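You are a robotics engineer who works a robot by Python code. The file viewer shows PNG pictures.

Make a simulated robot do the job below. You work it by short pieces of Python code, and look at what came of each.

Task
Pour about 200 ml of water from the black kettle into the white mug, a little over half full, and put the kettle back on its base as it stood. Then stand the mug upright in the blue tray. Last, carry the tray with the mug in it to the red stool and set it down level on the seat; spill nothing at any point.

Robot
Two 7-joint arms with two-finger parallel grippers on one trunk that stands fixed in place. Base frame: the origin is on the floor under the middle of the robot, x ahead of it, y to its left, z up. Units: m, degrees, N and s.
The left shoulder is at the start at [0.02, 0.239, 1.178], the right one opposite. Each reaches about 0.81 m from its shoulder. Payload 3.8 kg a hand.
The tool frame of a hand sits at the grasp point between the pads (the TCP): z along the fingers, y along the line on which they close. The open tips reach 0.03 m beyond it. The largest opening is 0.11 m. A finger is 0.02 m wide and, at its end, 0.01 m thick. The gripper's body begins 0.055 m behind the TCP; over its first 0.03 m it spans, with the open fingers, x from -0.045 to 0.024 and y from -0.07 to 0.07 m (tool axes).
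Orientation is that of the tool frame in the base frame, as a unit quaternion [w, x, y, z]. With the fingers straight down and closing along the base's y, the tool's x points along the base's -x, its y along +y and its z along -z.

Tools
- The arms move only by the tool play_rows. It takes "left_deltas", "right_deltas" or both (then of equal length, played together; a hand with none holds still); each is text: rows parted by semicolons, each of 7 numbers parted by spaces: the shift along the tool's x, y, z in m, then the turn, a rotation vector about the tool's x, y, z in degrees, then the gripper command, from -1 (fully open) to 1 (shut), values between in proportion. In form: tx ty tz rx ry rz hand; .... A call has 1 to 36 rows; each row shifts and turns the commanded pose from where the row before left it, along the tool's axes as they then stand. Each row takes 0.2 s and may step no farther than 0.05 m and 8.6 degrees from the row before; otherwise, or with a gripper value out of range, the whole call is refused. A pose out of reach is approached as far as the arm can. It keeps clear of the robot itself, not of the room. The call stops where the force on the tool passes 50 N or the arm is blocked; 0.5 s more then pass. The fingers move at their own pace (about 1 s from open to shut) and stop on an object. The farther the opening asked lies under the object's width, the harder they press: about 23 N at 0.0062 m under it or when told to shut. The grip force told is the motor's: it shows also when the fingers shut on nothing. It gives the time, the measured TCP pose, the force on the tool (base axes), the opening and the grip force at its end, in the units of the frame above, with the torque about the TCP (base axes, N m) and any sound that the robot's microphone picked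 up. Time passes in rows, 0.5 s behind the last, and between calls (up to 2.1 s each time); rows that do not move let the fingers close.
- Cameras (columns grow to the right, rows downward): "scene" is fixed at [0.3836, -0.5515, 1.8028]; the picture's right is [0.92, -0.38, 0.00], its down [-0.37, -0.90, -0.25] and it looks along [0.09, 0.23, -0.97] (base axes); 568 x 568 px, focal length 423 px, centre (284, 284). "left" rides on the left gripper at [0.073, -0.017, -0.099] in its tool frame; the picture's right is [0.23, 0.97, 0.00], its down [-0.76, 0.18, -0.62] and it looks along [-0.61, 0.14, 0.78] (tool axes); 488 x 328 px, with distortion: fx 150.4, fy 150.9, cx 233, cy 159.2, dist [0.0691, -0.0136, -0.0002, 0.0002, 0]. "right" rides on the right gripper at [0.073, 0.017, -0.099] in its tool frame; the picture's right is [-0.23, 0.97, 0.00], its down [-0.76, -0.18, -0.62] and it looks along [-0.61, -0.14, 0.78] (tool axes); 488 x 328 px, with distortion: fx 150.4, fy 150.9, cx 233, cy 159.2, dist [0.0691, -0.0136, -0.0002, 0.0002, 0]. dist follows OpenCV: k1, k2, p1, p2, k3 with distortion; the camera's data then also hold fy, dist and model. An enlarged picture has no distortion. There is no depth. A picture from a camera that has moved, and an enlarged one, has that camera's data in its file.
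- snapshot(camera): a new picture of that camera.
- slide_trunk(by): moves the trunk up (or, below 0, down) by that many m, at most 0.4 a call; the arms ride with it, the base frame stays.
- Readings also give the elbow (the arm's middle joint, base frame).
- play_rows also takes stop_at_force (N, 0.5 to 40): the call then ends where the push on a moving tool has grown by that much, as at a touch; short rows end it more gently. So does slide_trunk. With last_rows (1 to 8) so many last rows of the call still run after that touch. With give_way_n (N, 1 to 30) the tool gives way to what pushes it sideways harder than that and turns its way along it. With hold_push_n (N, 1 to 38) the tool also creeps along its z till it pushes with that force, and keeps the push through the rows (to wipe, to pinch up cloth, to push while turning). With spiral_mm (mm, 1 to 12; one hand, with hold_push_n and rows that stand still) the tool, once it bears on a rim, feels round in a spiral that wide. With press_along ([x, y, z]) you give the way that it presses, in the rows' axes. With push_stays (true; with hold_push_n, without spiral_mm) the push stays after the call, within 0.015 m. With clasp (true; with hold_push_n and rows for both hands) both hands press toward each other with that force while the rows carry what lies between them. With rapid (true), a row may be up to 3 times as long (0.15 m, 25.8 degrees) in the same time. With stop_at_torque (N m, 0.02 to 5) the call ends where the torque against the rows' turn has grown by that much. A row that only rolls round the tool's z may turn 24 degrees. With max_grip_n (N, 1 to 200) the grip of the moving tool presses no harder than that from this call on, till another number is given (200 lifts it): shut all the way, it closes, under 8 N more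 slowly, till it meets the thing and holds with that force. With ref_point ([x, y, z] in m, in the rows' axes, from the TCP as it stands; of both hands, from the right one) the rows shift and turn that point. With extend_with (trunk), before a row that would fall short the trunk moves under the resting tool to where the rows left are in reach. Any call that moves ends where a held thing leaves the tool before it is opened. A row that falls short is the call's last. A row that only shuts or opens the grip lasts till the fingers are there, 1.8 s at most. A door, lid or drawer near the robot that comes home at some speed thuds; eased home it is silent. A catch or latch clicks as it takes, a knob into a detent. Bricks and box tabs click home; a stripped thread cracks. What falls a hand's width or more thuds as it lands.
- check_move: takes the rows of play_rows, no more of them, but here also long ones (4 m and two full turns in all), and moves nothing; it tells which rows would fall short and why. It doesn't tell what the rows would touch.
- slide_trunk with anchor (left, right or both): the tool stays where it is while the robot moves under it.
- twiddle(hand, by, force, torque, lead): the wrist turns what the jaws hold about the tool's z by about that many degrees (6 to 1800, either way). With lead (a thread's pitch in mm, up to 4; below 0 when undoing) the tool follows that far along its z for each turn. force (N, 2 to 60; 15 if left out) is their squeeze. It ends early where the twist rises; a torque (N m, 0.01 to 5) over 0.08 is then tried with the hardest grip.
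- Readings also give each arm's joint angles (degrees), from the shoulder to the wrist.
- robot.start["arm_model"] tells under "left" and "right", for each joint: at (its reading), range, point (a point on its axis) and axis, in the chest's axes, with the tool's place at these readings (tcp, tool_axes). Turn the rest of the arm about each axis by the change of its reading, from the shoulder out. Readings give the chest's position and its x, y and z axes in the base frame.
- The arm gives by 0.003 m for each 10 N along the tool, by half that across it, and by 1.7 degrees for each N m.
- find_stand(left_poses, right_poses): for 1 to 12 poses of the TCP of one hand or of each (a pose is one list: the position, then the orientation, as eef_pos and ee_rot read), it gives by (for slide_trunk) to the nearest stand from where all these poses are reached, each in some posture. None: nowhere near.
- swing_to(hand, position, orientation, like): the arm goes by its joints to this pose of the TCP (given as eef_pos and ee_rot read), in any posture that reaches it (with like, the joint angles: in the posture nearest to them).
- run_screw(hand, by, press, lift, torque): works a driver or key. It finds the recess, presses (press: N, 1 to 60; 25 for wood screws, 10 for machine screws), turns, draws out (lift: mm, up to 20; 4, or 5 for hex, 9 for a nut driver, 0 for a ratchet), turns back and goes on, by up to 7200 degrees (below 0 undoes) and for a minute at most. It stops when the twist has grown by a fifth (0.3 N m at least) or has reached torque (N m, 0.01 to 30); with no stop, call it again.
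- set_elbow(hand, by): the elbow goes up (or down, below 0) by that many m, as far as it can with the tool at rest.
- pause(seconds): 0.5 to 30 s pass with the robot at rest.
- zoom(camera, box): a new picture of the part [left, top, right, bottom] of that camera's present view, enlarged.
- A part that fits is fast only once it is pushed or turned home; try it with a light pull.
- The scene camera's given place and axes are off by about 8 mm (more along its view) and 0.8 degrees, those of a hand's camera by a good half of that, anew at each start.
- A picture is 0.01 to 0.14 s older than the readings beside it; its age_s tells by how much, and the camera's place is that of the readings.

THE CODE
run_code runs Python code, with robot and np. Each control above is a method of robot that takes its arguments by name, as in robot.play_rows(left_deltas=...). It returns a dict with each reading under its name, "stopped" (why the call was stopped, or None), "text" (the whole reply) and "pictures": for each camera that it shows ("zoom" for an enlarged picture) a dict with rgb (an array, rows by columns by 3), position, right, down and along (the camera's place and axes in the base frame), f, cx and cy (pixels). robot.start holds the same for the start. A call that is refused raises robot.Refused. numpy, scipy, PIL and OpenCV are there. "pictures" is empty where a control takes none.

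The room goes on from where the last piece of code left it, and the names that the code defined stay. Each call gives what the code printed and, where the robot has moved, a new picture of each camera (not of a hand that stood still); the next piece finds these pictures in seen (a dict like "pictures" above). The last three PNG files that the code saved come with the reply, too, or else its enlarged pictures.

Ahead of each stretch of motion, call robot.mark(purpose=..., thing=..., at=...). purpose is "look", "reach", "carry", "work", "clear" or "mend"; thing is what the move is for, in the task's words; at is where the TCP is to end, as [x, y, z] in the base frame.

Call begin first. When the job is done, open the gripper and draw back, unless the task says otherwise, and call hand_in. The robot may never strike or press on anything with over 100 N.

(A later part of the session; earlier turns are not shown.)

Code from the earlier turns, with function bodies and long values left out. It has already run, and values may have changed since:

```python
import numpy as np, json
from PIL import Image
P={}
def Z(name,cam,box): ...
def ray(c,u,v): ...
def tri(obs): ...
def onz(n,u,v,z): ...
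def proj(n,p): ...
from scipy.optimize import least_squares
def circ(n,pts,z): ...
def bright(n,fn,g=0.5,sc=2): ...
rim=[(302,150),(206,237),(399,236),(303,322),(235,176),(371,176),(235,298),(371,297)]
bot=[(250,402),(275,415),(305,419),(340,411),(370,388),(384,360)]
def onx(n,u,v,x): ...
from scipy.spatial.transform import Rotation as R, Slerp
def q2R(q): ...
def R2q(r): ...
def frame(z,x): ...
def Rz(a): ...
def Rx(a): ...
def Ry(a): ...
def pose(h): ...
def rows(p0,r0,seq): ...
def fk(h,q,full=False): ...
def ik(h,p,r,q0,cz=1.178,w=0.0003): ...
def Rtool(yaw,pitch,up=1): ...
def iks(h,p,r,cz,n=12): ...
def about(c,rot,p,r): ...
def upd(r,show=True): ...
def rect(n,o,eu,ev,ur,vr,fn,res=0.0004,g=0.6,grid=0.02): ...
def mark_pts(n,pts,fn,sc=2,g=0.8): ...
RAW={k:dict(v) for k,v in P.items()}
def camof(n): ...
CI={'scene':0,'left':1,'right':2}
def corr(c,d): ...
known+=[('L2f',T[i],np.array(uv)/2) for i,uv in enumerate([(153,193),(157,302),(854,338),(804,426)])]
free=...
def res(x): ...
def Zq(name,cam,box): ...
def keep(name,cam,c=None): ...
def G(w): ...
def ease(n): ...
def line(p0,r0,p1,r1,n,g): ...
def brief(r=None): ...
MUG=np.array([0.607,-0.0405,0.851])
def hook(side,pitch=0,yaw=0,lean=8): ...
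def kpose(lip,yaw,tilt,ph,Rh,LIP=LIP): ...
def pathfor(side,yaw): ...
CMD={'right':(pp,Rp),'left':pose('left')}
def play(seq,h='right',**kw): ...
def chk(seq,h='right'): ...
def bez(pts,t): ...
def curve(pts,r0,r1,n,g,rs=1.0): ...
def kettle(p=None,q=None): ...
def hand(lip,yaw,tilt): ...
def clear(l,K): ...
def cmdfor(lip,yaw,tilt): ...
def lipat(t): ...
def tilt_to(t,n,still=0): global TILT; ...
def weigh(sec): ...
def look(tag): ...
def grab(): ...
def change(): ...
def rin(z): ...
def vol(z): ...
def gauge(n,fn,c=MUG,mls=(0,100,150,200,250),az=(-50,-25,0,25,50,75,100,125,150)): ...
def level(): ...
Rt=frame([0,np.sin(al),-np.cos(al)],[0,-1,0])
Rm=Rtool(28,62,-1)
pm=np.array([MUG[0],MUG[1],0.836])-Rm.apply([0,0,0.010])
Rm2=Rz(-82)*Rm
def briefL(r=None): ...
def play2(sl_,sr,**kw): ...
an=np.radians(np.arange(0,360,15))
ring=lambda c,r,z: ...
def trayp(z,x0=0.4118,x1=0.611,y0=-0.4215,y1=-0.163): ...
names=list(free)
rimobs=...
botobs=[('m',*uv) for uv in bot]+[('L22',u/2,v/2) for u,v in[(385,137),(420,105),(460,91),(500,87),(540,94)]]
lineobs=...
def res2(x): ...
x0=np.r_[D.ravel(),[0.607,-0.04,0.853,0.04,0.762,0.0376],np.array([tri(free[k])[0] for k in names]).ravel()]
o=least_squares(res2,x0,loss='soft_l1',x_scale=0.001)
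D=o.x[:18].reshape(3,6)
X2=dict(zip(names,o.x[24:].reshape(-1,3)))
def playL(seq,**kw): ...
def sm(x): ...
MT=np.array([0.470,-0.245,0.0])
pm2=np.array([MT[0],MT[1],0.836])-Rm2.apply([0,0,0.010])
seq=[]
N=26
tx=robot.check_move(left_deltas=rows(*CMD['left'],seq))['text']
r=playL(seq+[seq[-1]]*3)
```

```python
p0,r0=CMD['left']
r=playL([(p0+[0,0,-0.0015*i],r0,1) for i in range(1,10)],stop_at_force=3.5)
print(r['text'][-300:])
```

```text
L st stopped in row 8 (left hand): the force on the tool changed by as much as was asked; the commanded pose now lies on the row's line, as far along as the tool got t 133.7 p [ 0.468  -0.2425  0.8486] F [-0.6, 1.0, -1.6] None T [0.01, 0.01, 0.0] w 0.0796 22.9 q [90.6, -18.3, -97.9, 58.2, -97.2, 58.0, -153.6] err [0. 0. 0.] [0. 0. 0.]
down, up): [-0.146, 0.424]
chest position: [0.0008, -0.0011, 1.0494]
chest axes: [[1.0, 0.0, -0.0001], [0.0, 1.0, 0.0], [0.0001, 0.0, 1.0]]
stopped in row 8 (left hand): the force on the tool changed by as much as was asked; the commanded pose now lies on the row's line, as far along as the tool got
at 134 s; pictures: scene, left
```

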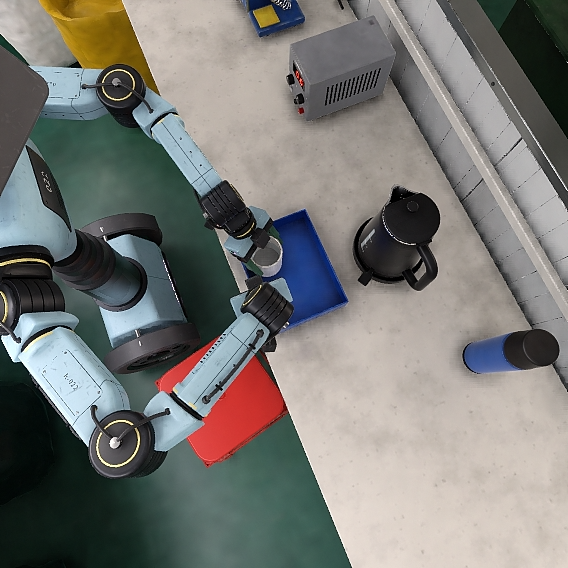

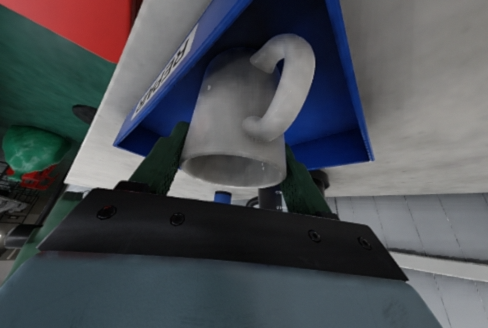

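```python
p0,r0=CMD['left'];pL=np.array([0.43,0.0,1.03]);RL=Rtool(-25,75,-1)
robot.mark(purpose='clear',thing='white mug',at=pL.tolist())
sl=Slerp([0,1],R.concatenate([r0,RL]))
sl_=[(bez([p0,p0-r0.apply([0,0,0.11]),p0-r0.apply([0,0,0.19]),pL],u),sl(np.clip((u-0.2)/0.8,0,1)),-1) for u in ease(14)]
r=playL([(p0,r0,-1)]+sl_)
Zq('S24','scene',[215,195,365,345])
pt=np.array([0.413,-0.298,0.799]);pa=pt-Rt.apply([0,0,0.012])
robot.mark(purpose='reach',thing='blue tray',at=pt.tolist())
r=play(line(*CMD['right'],pa,Rt,10,G(0.022)))
Zq('R25','right',[100,40,360,220]);Zq('L25','left',[40,0,280,170])
```

```text
L st None t 137.3 p [4.2710e-01 6.0000e-04 1.0293e+00] F [0.5, 0.4, 0.2] None T [-0.02, -0.02, 0.01] w 0.1096 0.1 q [112.1, 17.8, -87.3, 97.7, -80.4, 87.6, -123.6] err [-2.9  0.6 -0.7] [-0.39 -0.21  0.15]
st None t 139.5 p [ 0.4153 -0.3016  0.8095] z [-0.004  0.374 -0.928] y [-1.    -0.001  0.004] F [0.0, -0.1, 0.4] T [0.0, -0.04, -0.05] w 0.0214 0.1 q [105.6, 65.9, -121.5, 105.6, 111.7, -59.6, -60.7] {}
   err mm [ 2.3  0.9 -0.6] deg [-0.06  0.24  0.05] cz 1.0512
at 140 s; pictures: scene, right, left, 188_zoom.png, 190_zoom.png, 191_zoom.png
```

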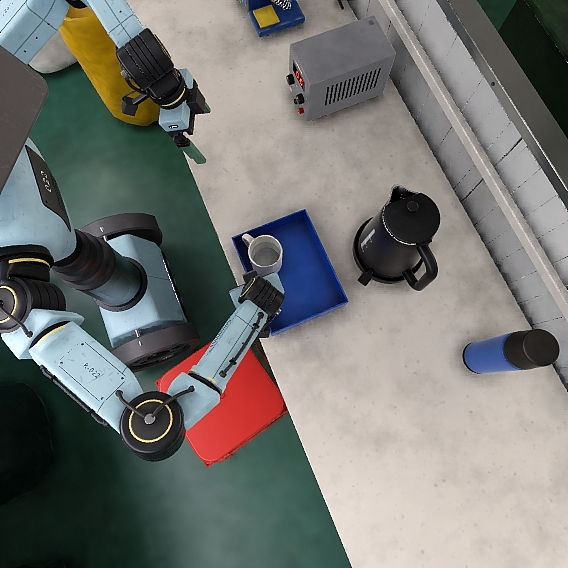

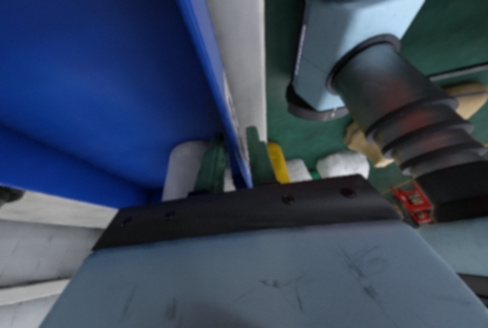

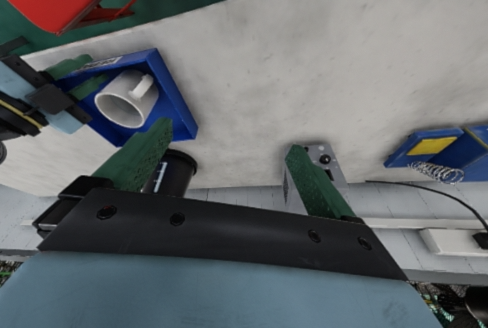

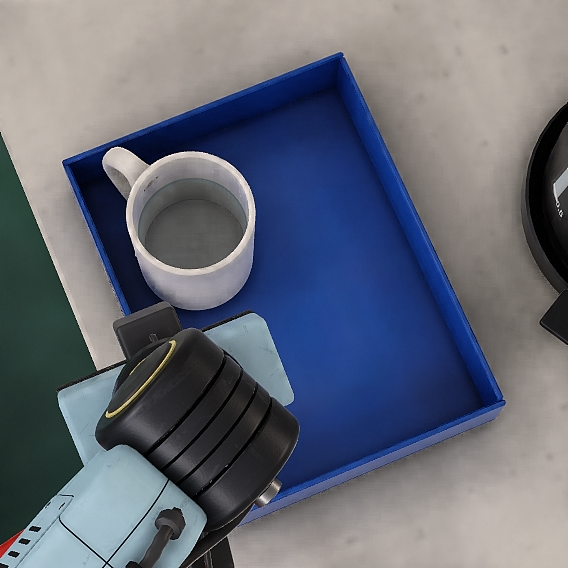

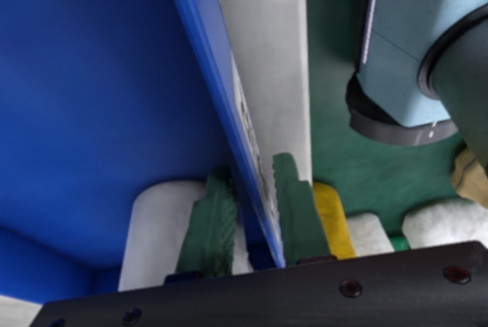

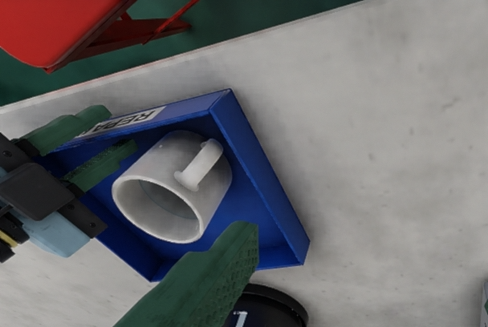

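```python
print('FL',tri([('s',324,56),('Rs',381,172),('L25',50,73)]),tri([('s',324,56),('L25',50,73)]))
print('NR',tri([('s',225,527),('Rs',76,38)]))
p0,r0=CMD['right']
seq=[(p0+Rt.apply([0,0,0.002*i])+[-0.0018*min(1,i/4),-0.001*min(1,i/4),0],Rt,G(0.022)) for i in range(1,11)]
seq.append((seq[-1][0]+[0,0,0.0015],Rt,G(0.022)))
r=play(seq,stop_at_force=2.5,last_rows=1)
Zq('R26','right',[140,60,340,200]);Zq('L26','left',[30,30,210,150])
```

```text
FL (array([ 0.3362, -0.3493,  0.7353]), [0.0115, 0.0399, 0.0346]) (array([ 0.3554, -0.3588,  0.7361]), [0.0155, 0.0155])
NR (array([ 0.1042, -0.6609,  0.5014]), [0.0006, 0.0006])
st None t 142.4 p [ 0.412  -0.2974  0.7969] z [-0.004  0.374 -0.928] y [-1.    -0.001  0.004] F [0.5, 0.2, 0.3] T [-0.03, 0.04, 0.0] w 0.0214 0.0 q [103.9, 65.5, -121.6, 106.2, 110.5, -57.8, -60.0] {'a touch in row 10; it went on from row 11': ''}
   err mm [ 0.8 -1.4  3.8] deg [-0.06  0.24  0.05] cz 1.0512
at 142 s; pictures: scene, right, 194_zoom.png, 195_zoom.png
```

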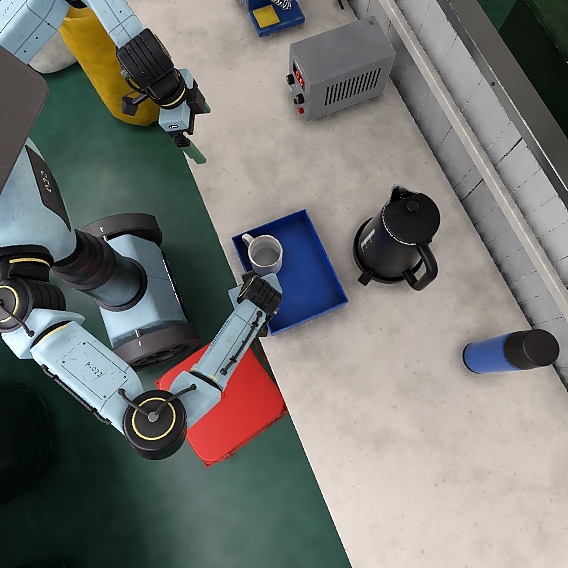

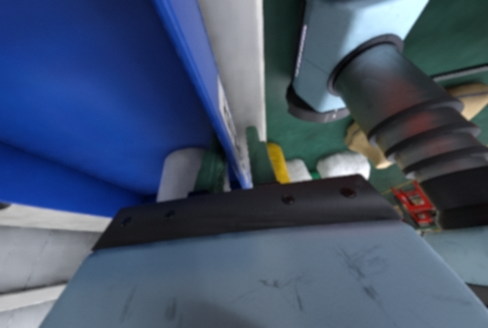

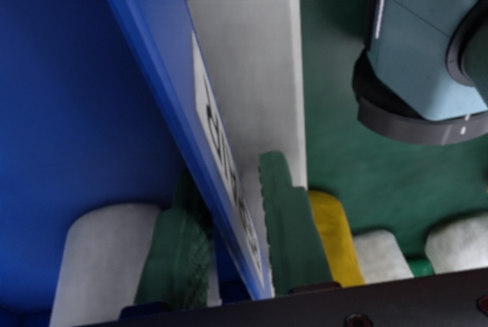

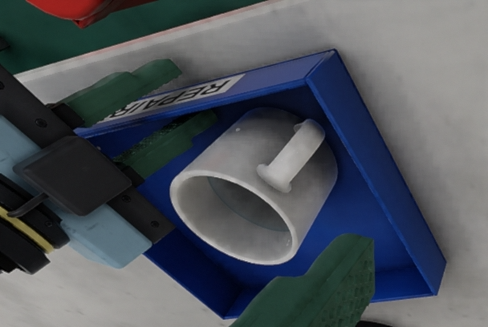

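```python
CMD['right']=(pose('right')[0],Rt)
p0,r0=CMD['right']
r=play([(p0,r0,1)]);pg,Rg=pose('right')
Zq('R27','right',[0,0,300,220])
robot.mark(purpose='carry',thing='blue tray',at=[0.118,-0.515,0.557])
p1=p0+[0,0,0.022];r1=R.from_rotvec([0.4,-1.0,0],degrees=True)*Rt
r=play(line(p0,r0,p1,r1,7,1)+[(p1,r1,1)]*4)
Zq('R28','right',[0,0,300,220]);Zq('L28s','left',[0,0,150,60]);Zq('S28','scene',[215,195,365,345])
a=np.abs(P['R28']['rgb'].astype(int)-P['R27']['rgb']).clip(0,60)*4
Image.fromarray(np.concatenate([a.astype(np.uint8),P['R28']['rgb']],0)).resize((976,1308)).save('a.png');bright('L28s','b.png',0.8);bright('S28','c.png',0.9)
```

```text
st None t 143.4 p [ 0.412  -0.2974  0.7971] z [-0.002  0.373 -0.928] y [-1.    -0.002  0.001] F [0.4, 0.2, -0.1] T [0.0, -0.07, -0.03] w 0.0038 23.0 q [103.9, 65.5, -121.6, 106.2, 110.4, -57.7, -59.9] {'left_mean force': [0.15, -0.26, 0.06], 'right_mean force': [-0.12, -0.07, 0.18]}
   err mm [0.  0.  0.2] deg [-0.08  0.06  0.09] cz 1.0512
st None t 145.7 p [ 0.4117 -0.2971  0.8182] z [ 0.006  0.379 -0.925] y [-1.    -0.003 -0.008] F [0.4, -0.4, 0.0] T [0.01, 0.17, 0.08] w 0.0038 22.9 q [105.9, 66.6, -119.9, 107.2, 111.2, -60.5, -59.2] {'left_mean force': [-0.01, -0.17, 0.09], 'right_mean force': [-0.15, -0.08, 0.39]}
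   err mm [-0.3  0.3 -0.7] deg [-0.13  0.56  0.16] cz 1.0512
at 146 s; pictures: scene, right, a.png, b.png, c.png
```

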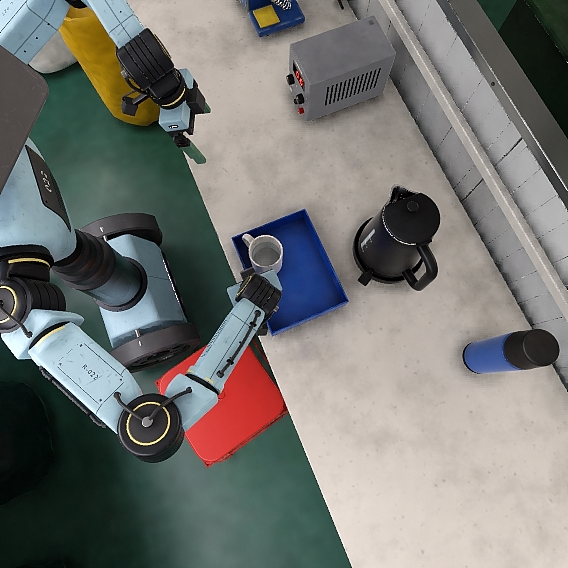

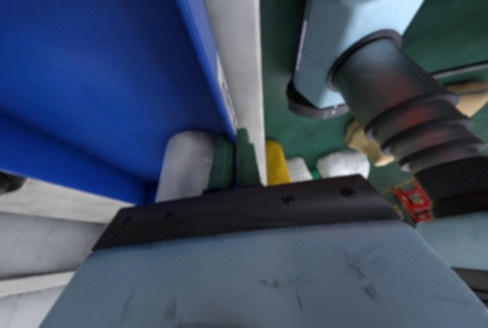

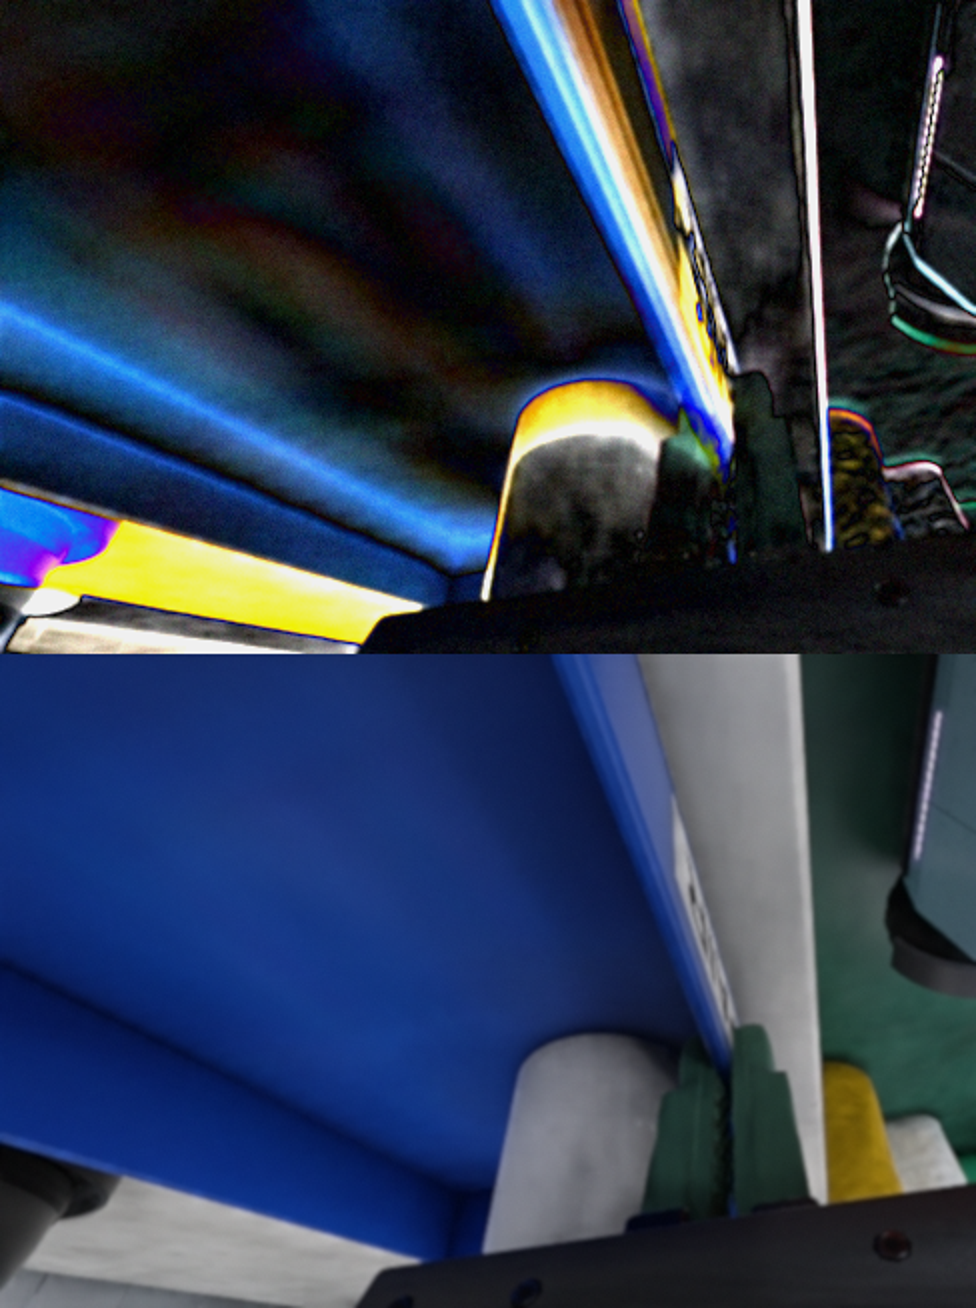

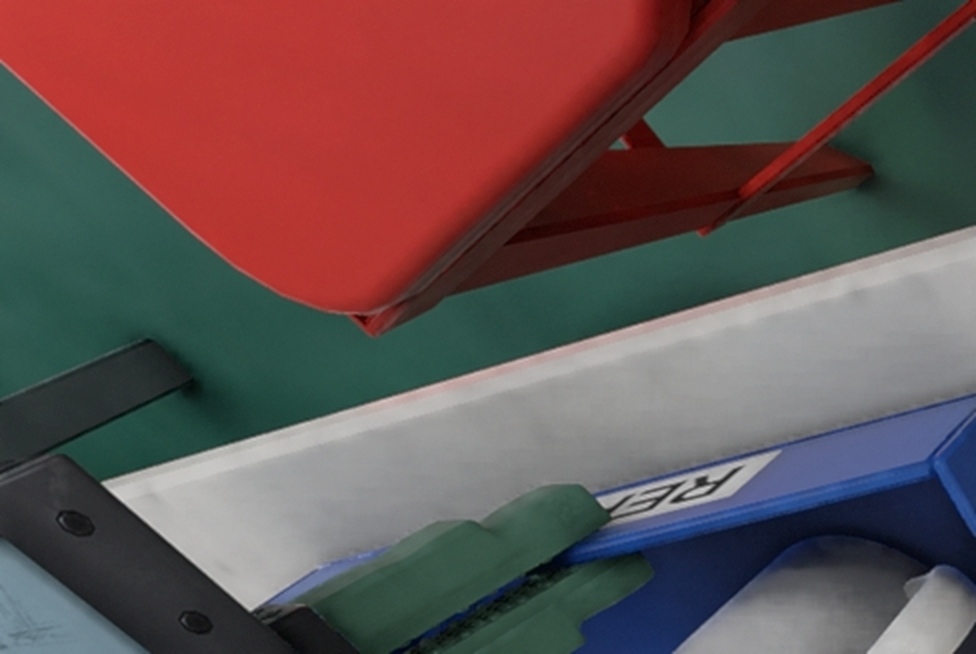

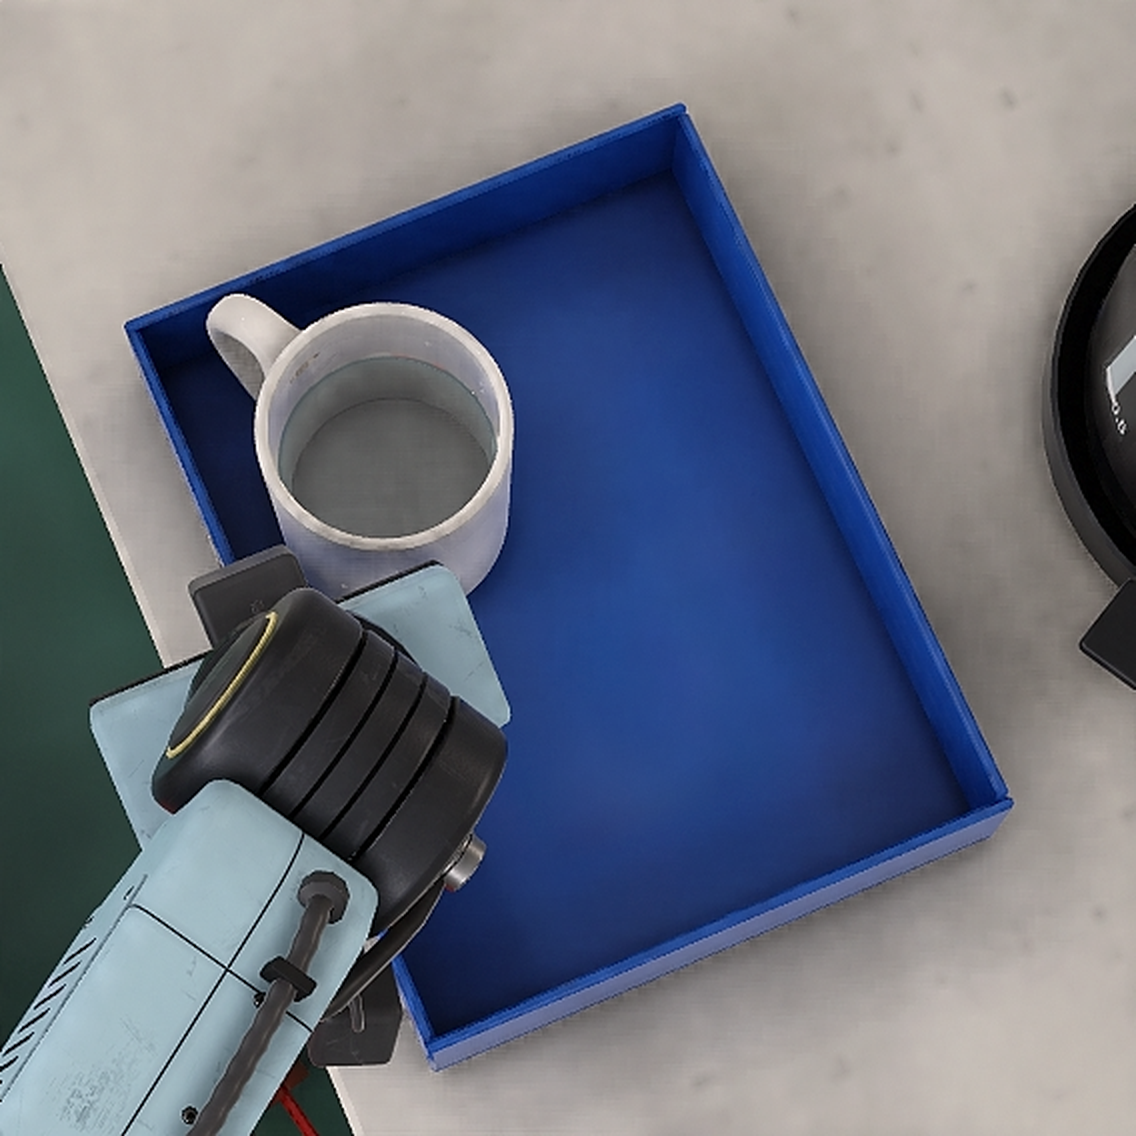

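```python
print(r['text'])
Zq('R29','right',[195,105,285,195]);Zq('L29','left',[25,40,115,100])
bright('R29','a.png',0.6);bright('L29','b.png',0.6)
```

```text
clock: 145.7
left_eef_pos: [0.428, -0.0017, 1.0294]
left_ee_rot: [0.129, 0.213, 0.968, -0.03]
left_wrist_force: [-0.8, -0.1, -0.1]
left_mean force: [-0.01, -0.17, 0.09]
left_ft_torque: [-0.02, -0.01, 0.04]
left_width: 0.1096
left_grip_force: 0.0
left_joint angles: [112.0, 17.7, -87.4, 97.7, -80.6, 87.5, -123.5]
left_elbow: [0.3147, 0.3073, 1.1682]
right_eef_pos: [0.4117, -0.2971, 0.8182]
right_ee_rot: [-0.139, 0.695, -0.692, -0.134]
right_wrist_force: [0.4, -0.4, 0.0]
right_mean force: [-0.15, -0.08, 0.39]
right_ft_torque: [0.01, 0.17, 0.08]
right_width: 0.0038
right_grip_force: 22.9
right_joint angles: [105.9, 66.6, -119.9, 107.2, 111.2, -60.5, -59.2]
right_elbow: [0.1704, -0.5226, 1.0794]
right joints allow a turn about the tool's z of: [230.0, -110.0]
trunk travel left (down, up): [-0.148, 0.422]
chest position: [-0.0006, 0.0005, 1.0512]
chest axes: [[1.0, 0.0, -0.0001], [0.0, 1.0, 0.0], [0.0001, 0.0, 1.0]]
at 146 s; pictures: a.png, b.png
```

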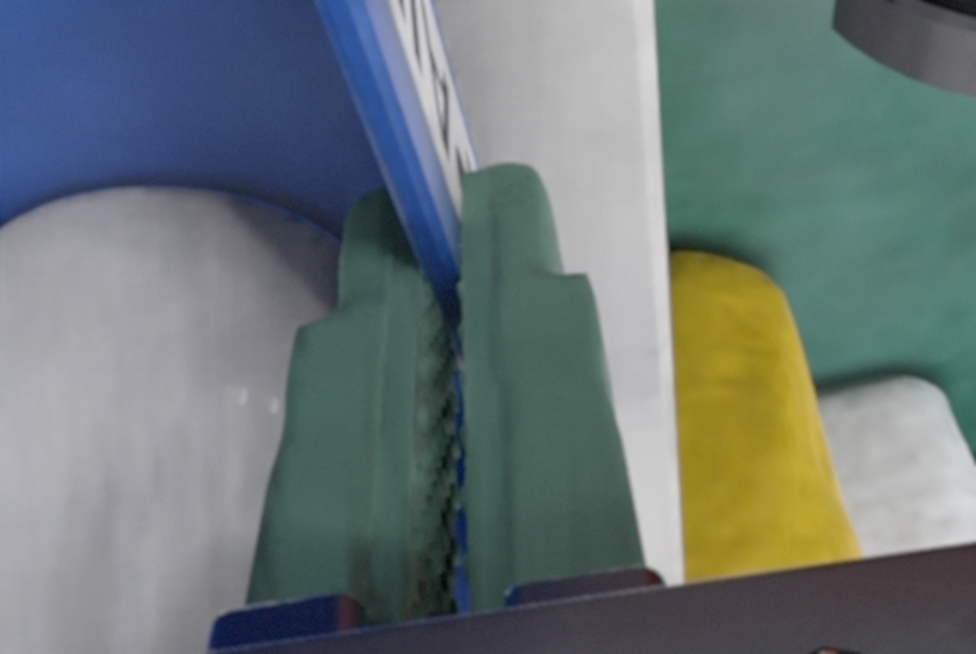

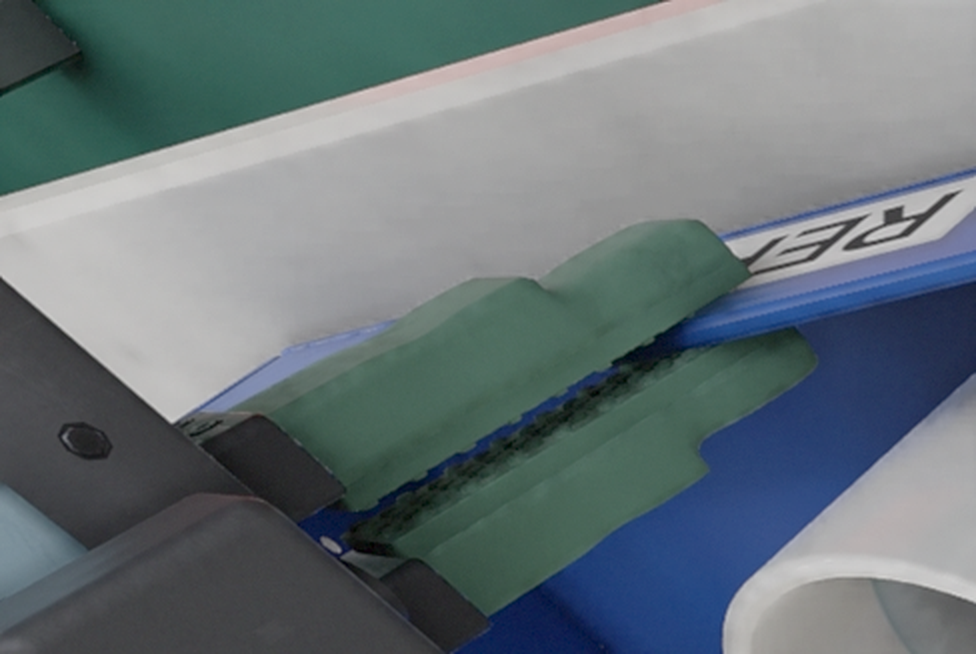

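```python
robot.mark(purpose='mend',thing='blue tray',at=[0.412,-0.2974,0.797])
p0,r0=CMD['right']
r=play([(p0+[0,0,0.0015],r0,1),(p0+[0,0,0.003],r0,1)])
r=upd(robot.pause(seconds=0.6),False);brief(r)
r=upd(robot.pause(seconds=0.6),False);brief(r)
```

```text
st None t 146.5 p [ 0.4104 -0.2976  0.8194] z [ 0.006  0.379 -0.925] y [-1.    -0.001 -0.007] F [0.4, 0.3, -5.8] T [-0.13, 0.29, 0.02] w 0.0038 23.0 q [106.0, 66.8, -119.9, 107.6, 111.0, -60.6, -58.9] {}
   err mm [-1.6 -0.2 -2.5] deg [-0.15  0.57  0.08] cz 1.0512
st None t 147.1 p [ 0.4107 -0.2974  0.8198] z [ 0.006  0.379 -0.925] y [-1.    -0.001 -0.007] F [-0.3, 1.5, -5.6] T [-0.17, 0.32, 0.01] w 0.0038 22.7 q [106.0, 66.7, -119.8, 107.5, 111.0, -60.6, -58.9] {'left_mean force': [-0.07, 0.32, 0.22], 'right_mean force': [-0.47, -0.3, -5.84]}
st None t 147.7 p [ 0.4108 -0.2974  0.8199] z [ 0.006  0.379 -0.925] y [-1.    -0.001 -0.007] F [-1.2, 0.0, -6.4] T [-0.15, 0.3, -0.02] w 0.0038 23.0 q [106.0, 66.7, -119.8, 107.5, 111.0, -60.6, -58.9] {'left_mean force': [-0.31, -0.12, 0.06], 'right_mean force': [-0.6, -0.26, -6.05]}
at 148 s; pictures: scene
```

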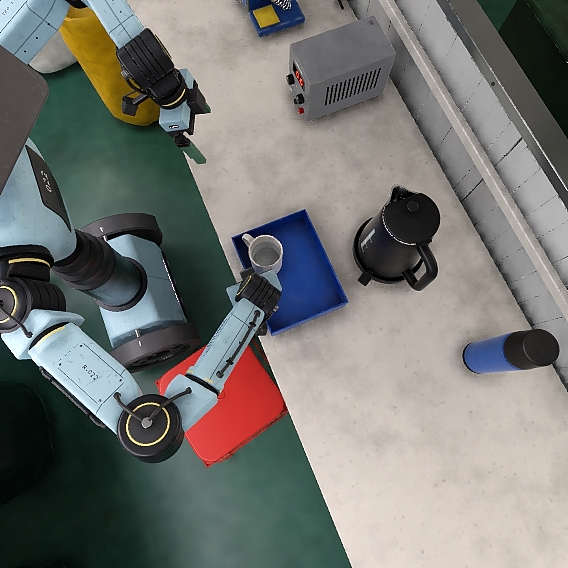

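```python
p0,r0=CMD['right'];pu=p0+[0,0,-0.003];pg=np.array([0.412,-0.2974,0.797])
r=play([(pu,r0,1),(pu,r0,G(0.018))]+line(pu,r0,pg,Rt,5,G(0.018)))
r=play([(pg,Rt,1)])
for i in range(3):
    r=upd(robot.pause(seconds=0.5),False);print(r['clock'],r['right_width'],r['right_grip_force'],r['right_mean force'])
Zq('R30','right',[0,0,300,220])
print('FR bracket',tri([('L28s',375/2,335/2),('Rs',207,263)]))
for z in(0.50,0.51,0.52,0.53,0.54):
    A=[onz('s',*uv,z)[:2] for uv in[(300,478),(450,365)]];B=[onz('L28s',u/2,v/2,z)[:2] for u,v in[(10,70),(200,240)]]
    d=(A[1]-A[0])/np.linalg.norm(A[1]-A[0]);n=np.array([-d[1],d[0]])
    print(z,[round(float((b-A[0])@n),4) for b in B],np.degrees(np.arctan2(d[1],d[0])).round(1),onz('s',270,284,z).round(4))
rect('s',[0,0,0.52],[0,1,0],[1,0,0],(-0.28,-0.70),(0.42,0.0),'a.png',res=0.0005,g=0.9);
```

```text
st None t 149.5 p [ 0.411  -0.297   0.7971] z [-0.006  0.375 -0.927] y [-1.    -0.002  0.005] F [-0.7, -0.8, -0.3] T [0.02, -0.01, -0.04] w 0.0174 0.1 q [102.8, 65.8, -120.2, 106.1, 110.1, -58.5, -59.9] {}
   err mm [-1.   0.4  0.1] deg [0.   0.3  0.14] cz 1.0512
st None t 150.1 p [ 0.4112 -0.297   0.7971] z [-0.003  0.375 -0.927] y [-1.    -0.002  0.003] F [0.1, 0.4, 0.8] T [0.0, -0.08, -0.03] w 0.0041 22.7 q [102.8, 65.9, -120.2, 106.2, 110.0, -58.3, -59.8] {'left_mean force': [-0.2, -0.12, 0.21], 'right_mean force': [0.56, -0.11, 0.48]}
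   err mm [-0.8  0.4  0.1] deg [0.   0.14 0.11] cz 1.0512
150.6 0.0041 23.0 [0.49, -0.04, -0.11]
151.1 0.0041 23.1 [0.22, -0.4, 0.06]
151.6 0.0041 22.8 [0.35, -0.16, 0.03]
FR bracket (array([ 0.3894, -0.597 ,  0.5086]), [0.0039, 0.0039])
0.5 [-0.0395, -0.0403] 13.0 [ 0.2107 -0.4884  0.5   ]
0.51 [-0.0288, -0.0296] 13.0 [ 0.2121 -0.4889  0.51  ]
0.52 [-0.0181, -0.0189] 13.0 [ 0.2135 -0.4894  0.52  ]
0.53 [-0.0074, -0.0082] 13.0 [ 0.2149 -0.4899  0.53  ]
0.54 [0.0033, 0.0026] 13.0 [ 0.2163 -0.4904  0.54  ]
at 152 s; pictures: scene, right, a.png
```

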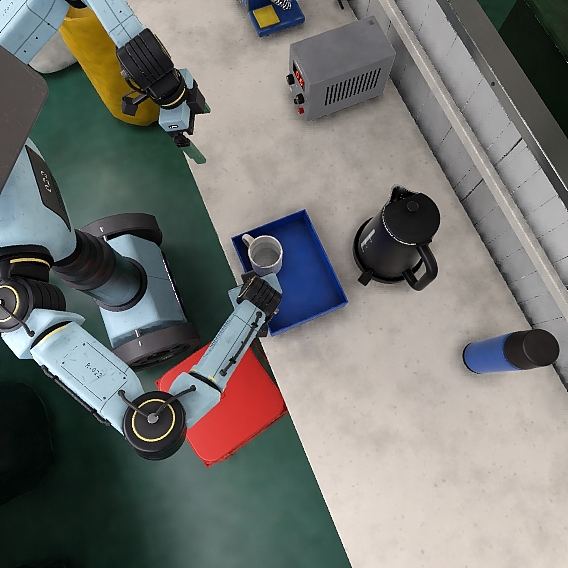

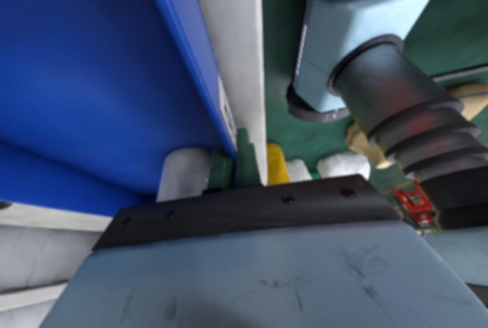

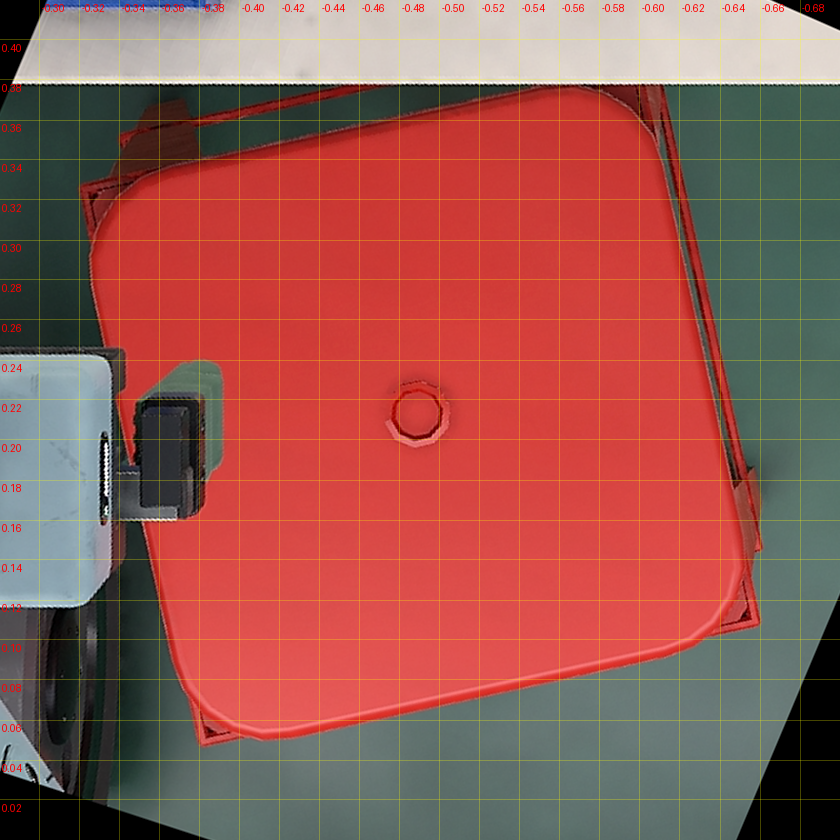

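```python
robot.mark(purpose='carry',thing='blue tray',at=[0.118,-0.515,0.567])
p1=pg+[0,0,0.007];r1=R.from_rotvec([0.4,-1.0,0],degrees=True)*Rt
r=play(line(pg,Rt,p1,r1,4,1))
if r['right_wrist_force'][2]<-4:
    p2=pg+[0,0,0.016]
    r=play(line(p1,r1,p2,r1,4,1))
    Zq('R31','right',[0,0,300,220])
    r=upd(robot.pause(seconds=2),False);brief(r)
Zq('R32','right',[0,0,300,220])
dd=lambda a,b:(np.abs(P[a]['rgb'].astype(int)-P[b]['rgb']).clip(0,60)*4).astype(np.uint8)
Image.fromarray(np.concatenate([dd('R32','R30'),dd('R32','R31' if 'R31' in P else 'R30')],0)).resize((976,1308)).save('a.png')
Zq('L32','left',[30,30,210,150]);bright('L32','b.png',0.8)
```

```text
st None t 152.8 p [ 0.4101 -0.2972  0.8007] z [ 0.002  0.371 -0.929] y [-1.     0.002 -0.001] F [-0.8, 0.9, -6.7] T [-0.28, 0.47, 0.0] w 0.0041 23.6 q [103.3, 66.2, -119.9, 106.9, 109.6, -58.9, -59.0] {}
   err mm [-1.9  0.2 -3.3] deg [-0.64  0.94 -0.1 ] cz 1.0512
st None t 154.0 p [ 0.4107 -0.297   0.8128] z [ 0.011  0.38  -0.925] y [-1.     0.001 -0.011] F [0.0, 0.2, -6.0] T [-0.26, 0.51, -0.01] w 0.0041 23.5 q [104.2, 67.1, -118.9, 107.5, 110.0, -59.9, -59.1] {}
   err mm [-1.3  0.4 -0.2] deg [-0.05  0.35 -0.04] cz 1.0512
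st None t 156.0 p [ 0.4107 -0.2972  0.8127] z [ 0.011  0.38  -0.925] y [-1.     0.001 -0.011] F [0.0, 0.4, -6.4] T [-0.26, 0.47, -0.01] w 0.0041 22.9 q [104.2, 67.1, -118.9, 107.5, 110.0, -59.9, -59.1] {'left_mean force': [0.02, 0.0, 0.06], 'right_mean force': [0.09, 0.0, -7.11]}
at 156 s; pictures: scene, right, a.png, b.png
```

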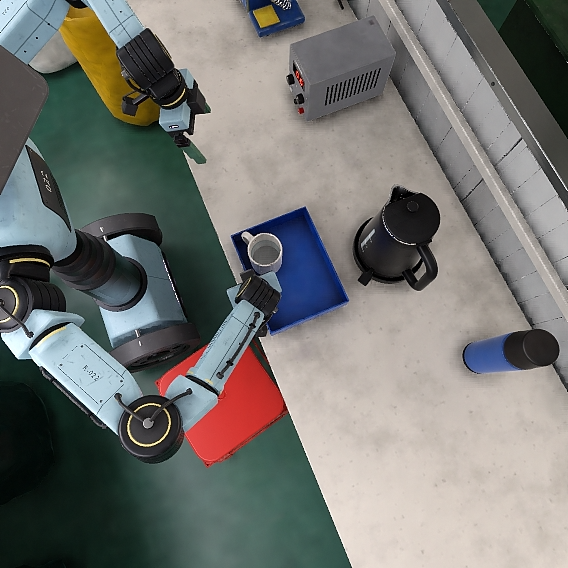

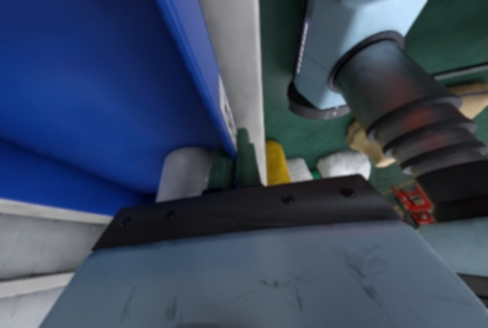

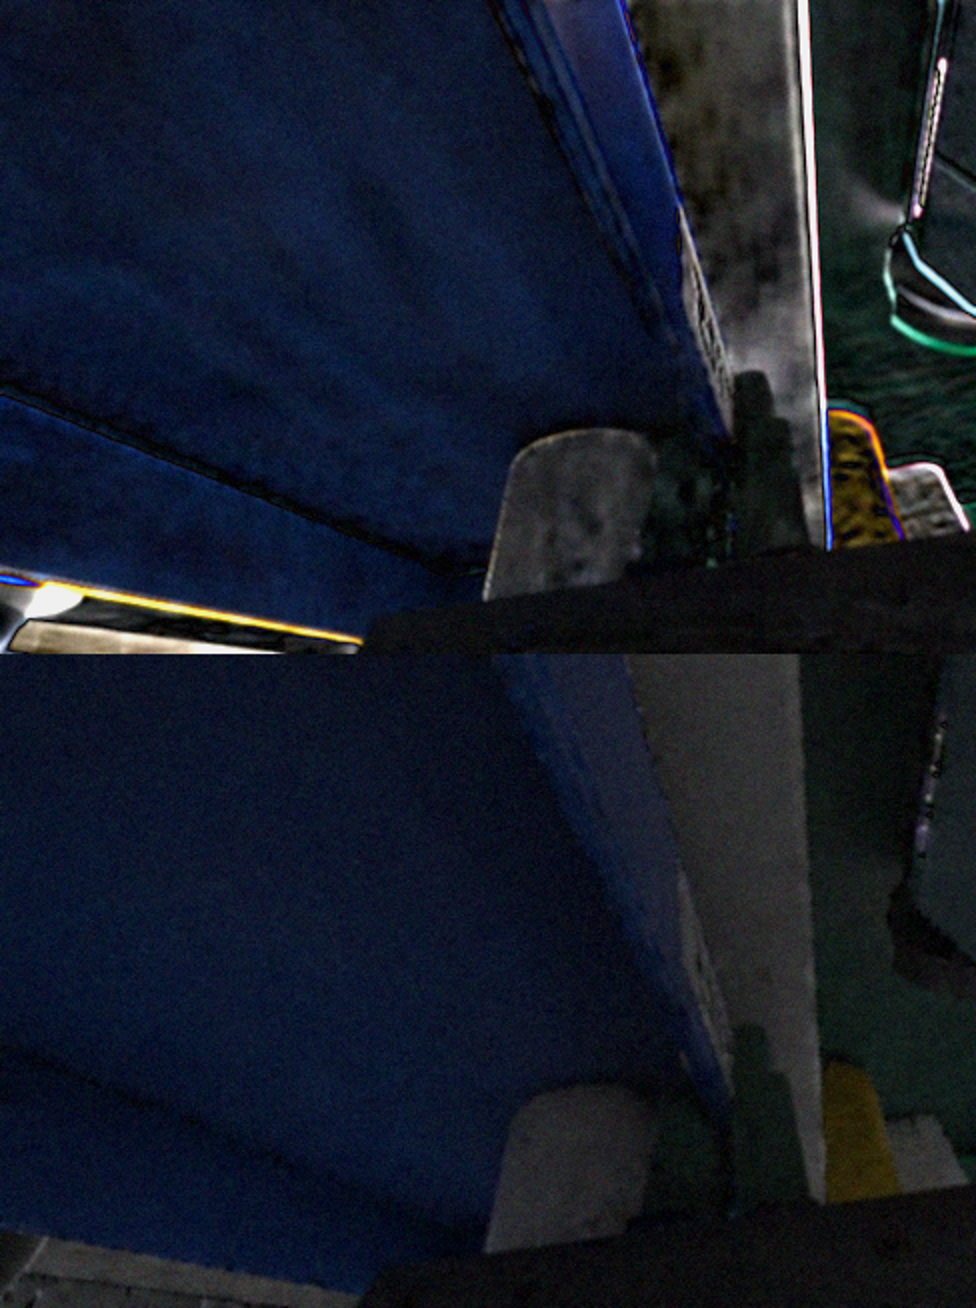

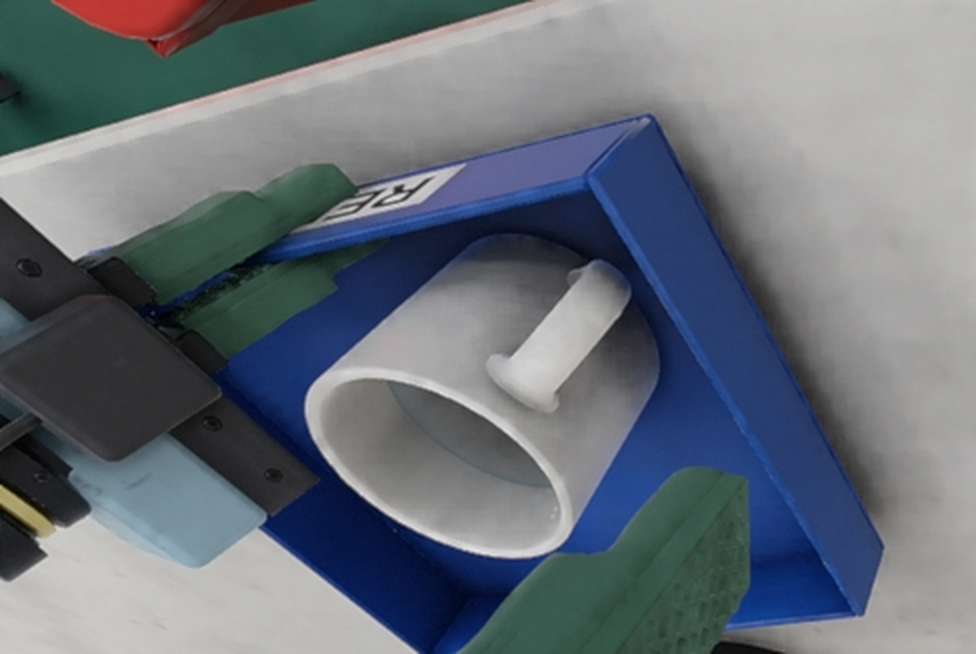

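```python
p0,r0=CMD['right'];SC=np.array([0.213,-0.490,0]);YS=12.5
pe=SC-Rz(YS).apply([0.099,0.007,0]);pe[2]=0.594
seq=[];N=36;cl=[]
for i in range(1,N+1):
    t=i/N;h=sm(t/0.62);z=p0[2]+0.01*sm(t/0.15)+(pe[2]-p0[2]-0.01)*sm((t-0.50)/0.50)
    p=np.r_[(p0+(pe-p0)*h)[:2],z];seq.append((p,Rz(YS*h)*r0,1))
    xm=(p+Rz(YS*h).apply([0.2,-0.123,0]))[0];cl.append(np.hypot(max(0.378-xm,0),max(z-0.797,0)))
print(np.round(cl,3))
tx=robot.check_move(right_deltas=rows(p0,r0,seq))['text'];print(tx);assert 'every row' in tx
print(robot.check_move(right_deltas=rows(p0,r0,seq[1::2]+[(pe-[0,0,0.06],seq[-1][1],1)]))['text'])
robot.mark(purpose='carry',thing='blue tray',at=[float(pe[0]),float(pe[1]),0.567])
r=play(seq);print(r['right_elbow'])
Zq('S33','scene',[140,310,310,480]);Zq('R33','right',[0,0,300,220]);Zq('L33','left',[0,0,150,60])
```

```text
[0.017 0.019 0.022 0.024 0.026 0.026 0.026 0.026 0.026 0.026 0.026 0.026
 0.026 0.026 0.026 0.026 0.026 0.029 0.034 0.036 0.037 0.038 0.038 0.038
 0.038 0.038 0.038 0.038 0.038 0.038 0.038 0.038 0.038 0.038 0.038 0.038]
every row is in reach
every row is in reach
st None t 164.4 p [ 0.1175 -0.5179  0.5934] z [-0.069  0.375 -0.925] y [-0.976 -0.216 -0.014] F [0.2, -0.5, -7.1] T [-0.39, 0.42, 0.01] w 0.0041 22.6 q [82.7, 98.9, -143.0, 95.3, 118.5, -40.0, -132.1] {}
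   err mm [-0.4  0.4 -0.6] deg [-0.05  0.17  0.  ] cz 1.0496
[-0.014, -0.5624, 1.0308]
at 164 s; pictures: scene, right, 227_zoom.png, 228_zoom.png, 229_zoom.png
```

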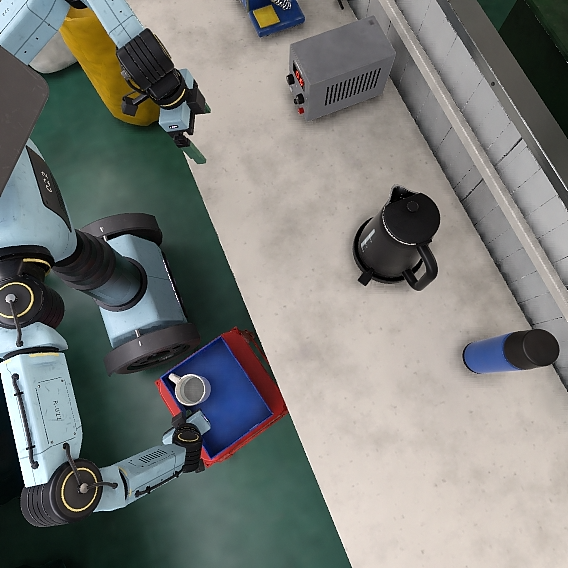

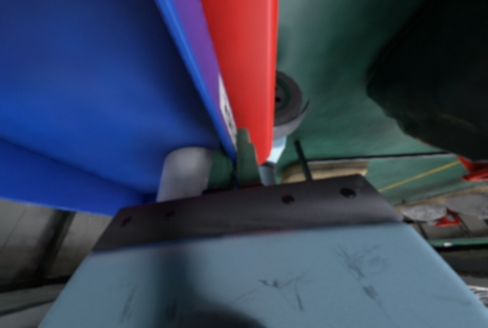

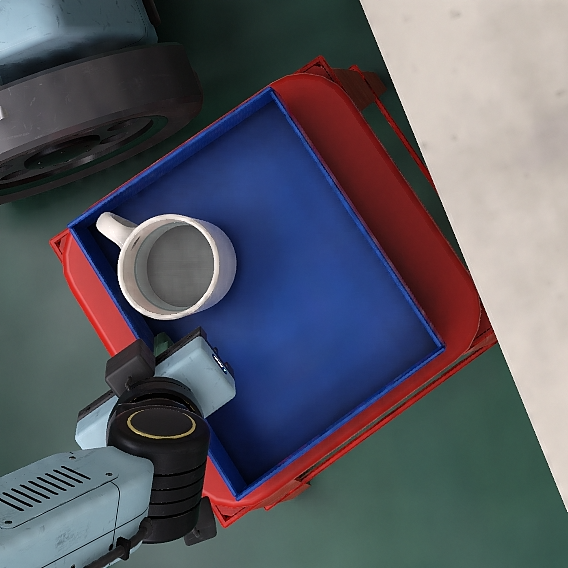

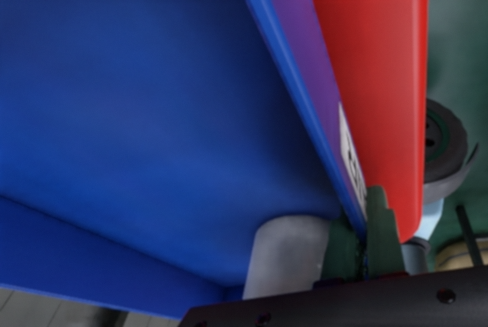

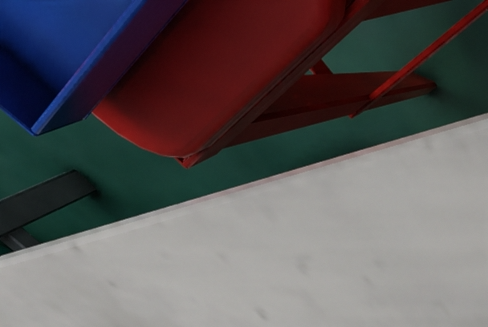

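```python
ztop=0.5934+0.008
cs=np.array([onz('S33',*uv,ztop) for uv in[(68,225),(271,87),(444,348),(237,498)]]);print(cs.round(4),cs.mean(0).round(4))
for z in(0.52,0.53,0.54):
    print(z,onz('s',270,284,z).round(4),'near edge: scene',[round(float(Rz(-YS).apply(onz('s',*uv,z)-SC)[0]),4) for uv in[(85,312),(170,452)]],'hand',[round(float(Rz(-YS).apply(onz('R33',*uv,z)-SC)[0]),4) for uv in[(428,20),(423,180)]],
    'left edge: scene',[round(float(Rz(-YS).apply(onz('s',*uv,z)-SC)[1]),4) for uv in[(110,193),(260,91)]],'hand',Rz(-YS).apply(onz('R33',401,242,z)-SC).round(4),'right edge',[round(float(Rz(-YS).apply(onz('s',*uv,z)-SC)[1]),4) for uv in[(300,476),(450,365)]])
print(Rz(-YS).apply(cs-SC).round(4))
```

```text
[[ 0.0878 -0.3846  0.6014]
 [ 0.2827 -0.3431  0.6014]
 [ 0.3367 -0.595   0.6014]
 [ 0.1429 -0.6362  0.6014]] [ 0.2125 -0.4897  0.6014]
0.52 [ 0.2135 -0.4894  0.52  ] near edge: scene [-0.1435, -0.1443] hand [-0.1463, -0.1459] left edge: scene [0.1479, 0.1466] hand [-0.1192  0.1654  0.52  ] right edge [-0.1456, -0.1457]
0.53 [ 0.2149 -0.4899  0.53  ] near edge: scene [-0.1411, -0.1419] hand [-0.1441, -0.1436] left edge: scene [0.146, 0.1447] hand [-0.1189  0.1454  0.53  ] right edge [-0.1452, -0.1453]
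0.54 [ 0.2163 -0.4904  0.54  ] near edge: scene [-0.1387, -0.1396] hand [-0.1418, -0.1414] left edge: scene [0.144, 0.1428] hand [-0.1186  0.1253  0.54  ] right edge [-0.1449, -0.1449]
[[-0.0995  0.13    0.6014]
 [ 0.0998  0.1283  0.6014]
 [ 0.098  -0.1292  0.6014]
 [-0.1001 -0.1275  0.6014]]
at 164 s; pictures: none, as the robot has not moved
```

```python
p0,r0=CMD['right']
ds=np.cumsum([0.002,0.004,0.004,0.004,0.003,0.002]+[0.0015]*15)
r=play([(p0+[0.001*min(1,d/0.014),0,-d],r0,1) for d in ds],stop_at_force=5)
Zq('R34','right',[0,0,300,220]);Zq('L34','left',[0,0,120,60])
```

```text
st stopped in row 7 (right hand): the force on the tool changed by as much as was asked; the commanded pose now lies on the row's line, as far along as the tool got t 166.3 p [ 0.1176 -0.519   0.5769] z [-0.069  0.375 -0.925] y [-0.976 -0.216 -0.014] F [-0.3, 0.5, -2.5] T [-0.34, 0.4, -0.02] w 0.0041 22.4 q [73.9, 92.6, -141.3, 91.8, 129.5, -34.2, -139.4] {'stopped in row 7 (right hand)': "the force on the tool changed by as much as was asked; the commanded pose now lies on the row's line, as far along as the tool got"}
   err mm [0. 0. 0.] deg [0. 0. 0.] cz 1.0514
at 166 s; pictures: scene, right, 232_zoom.png, 233_zoom.png
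```

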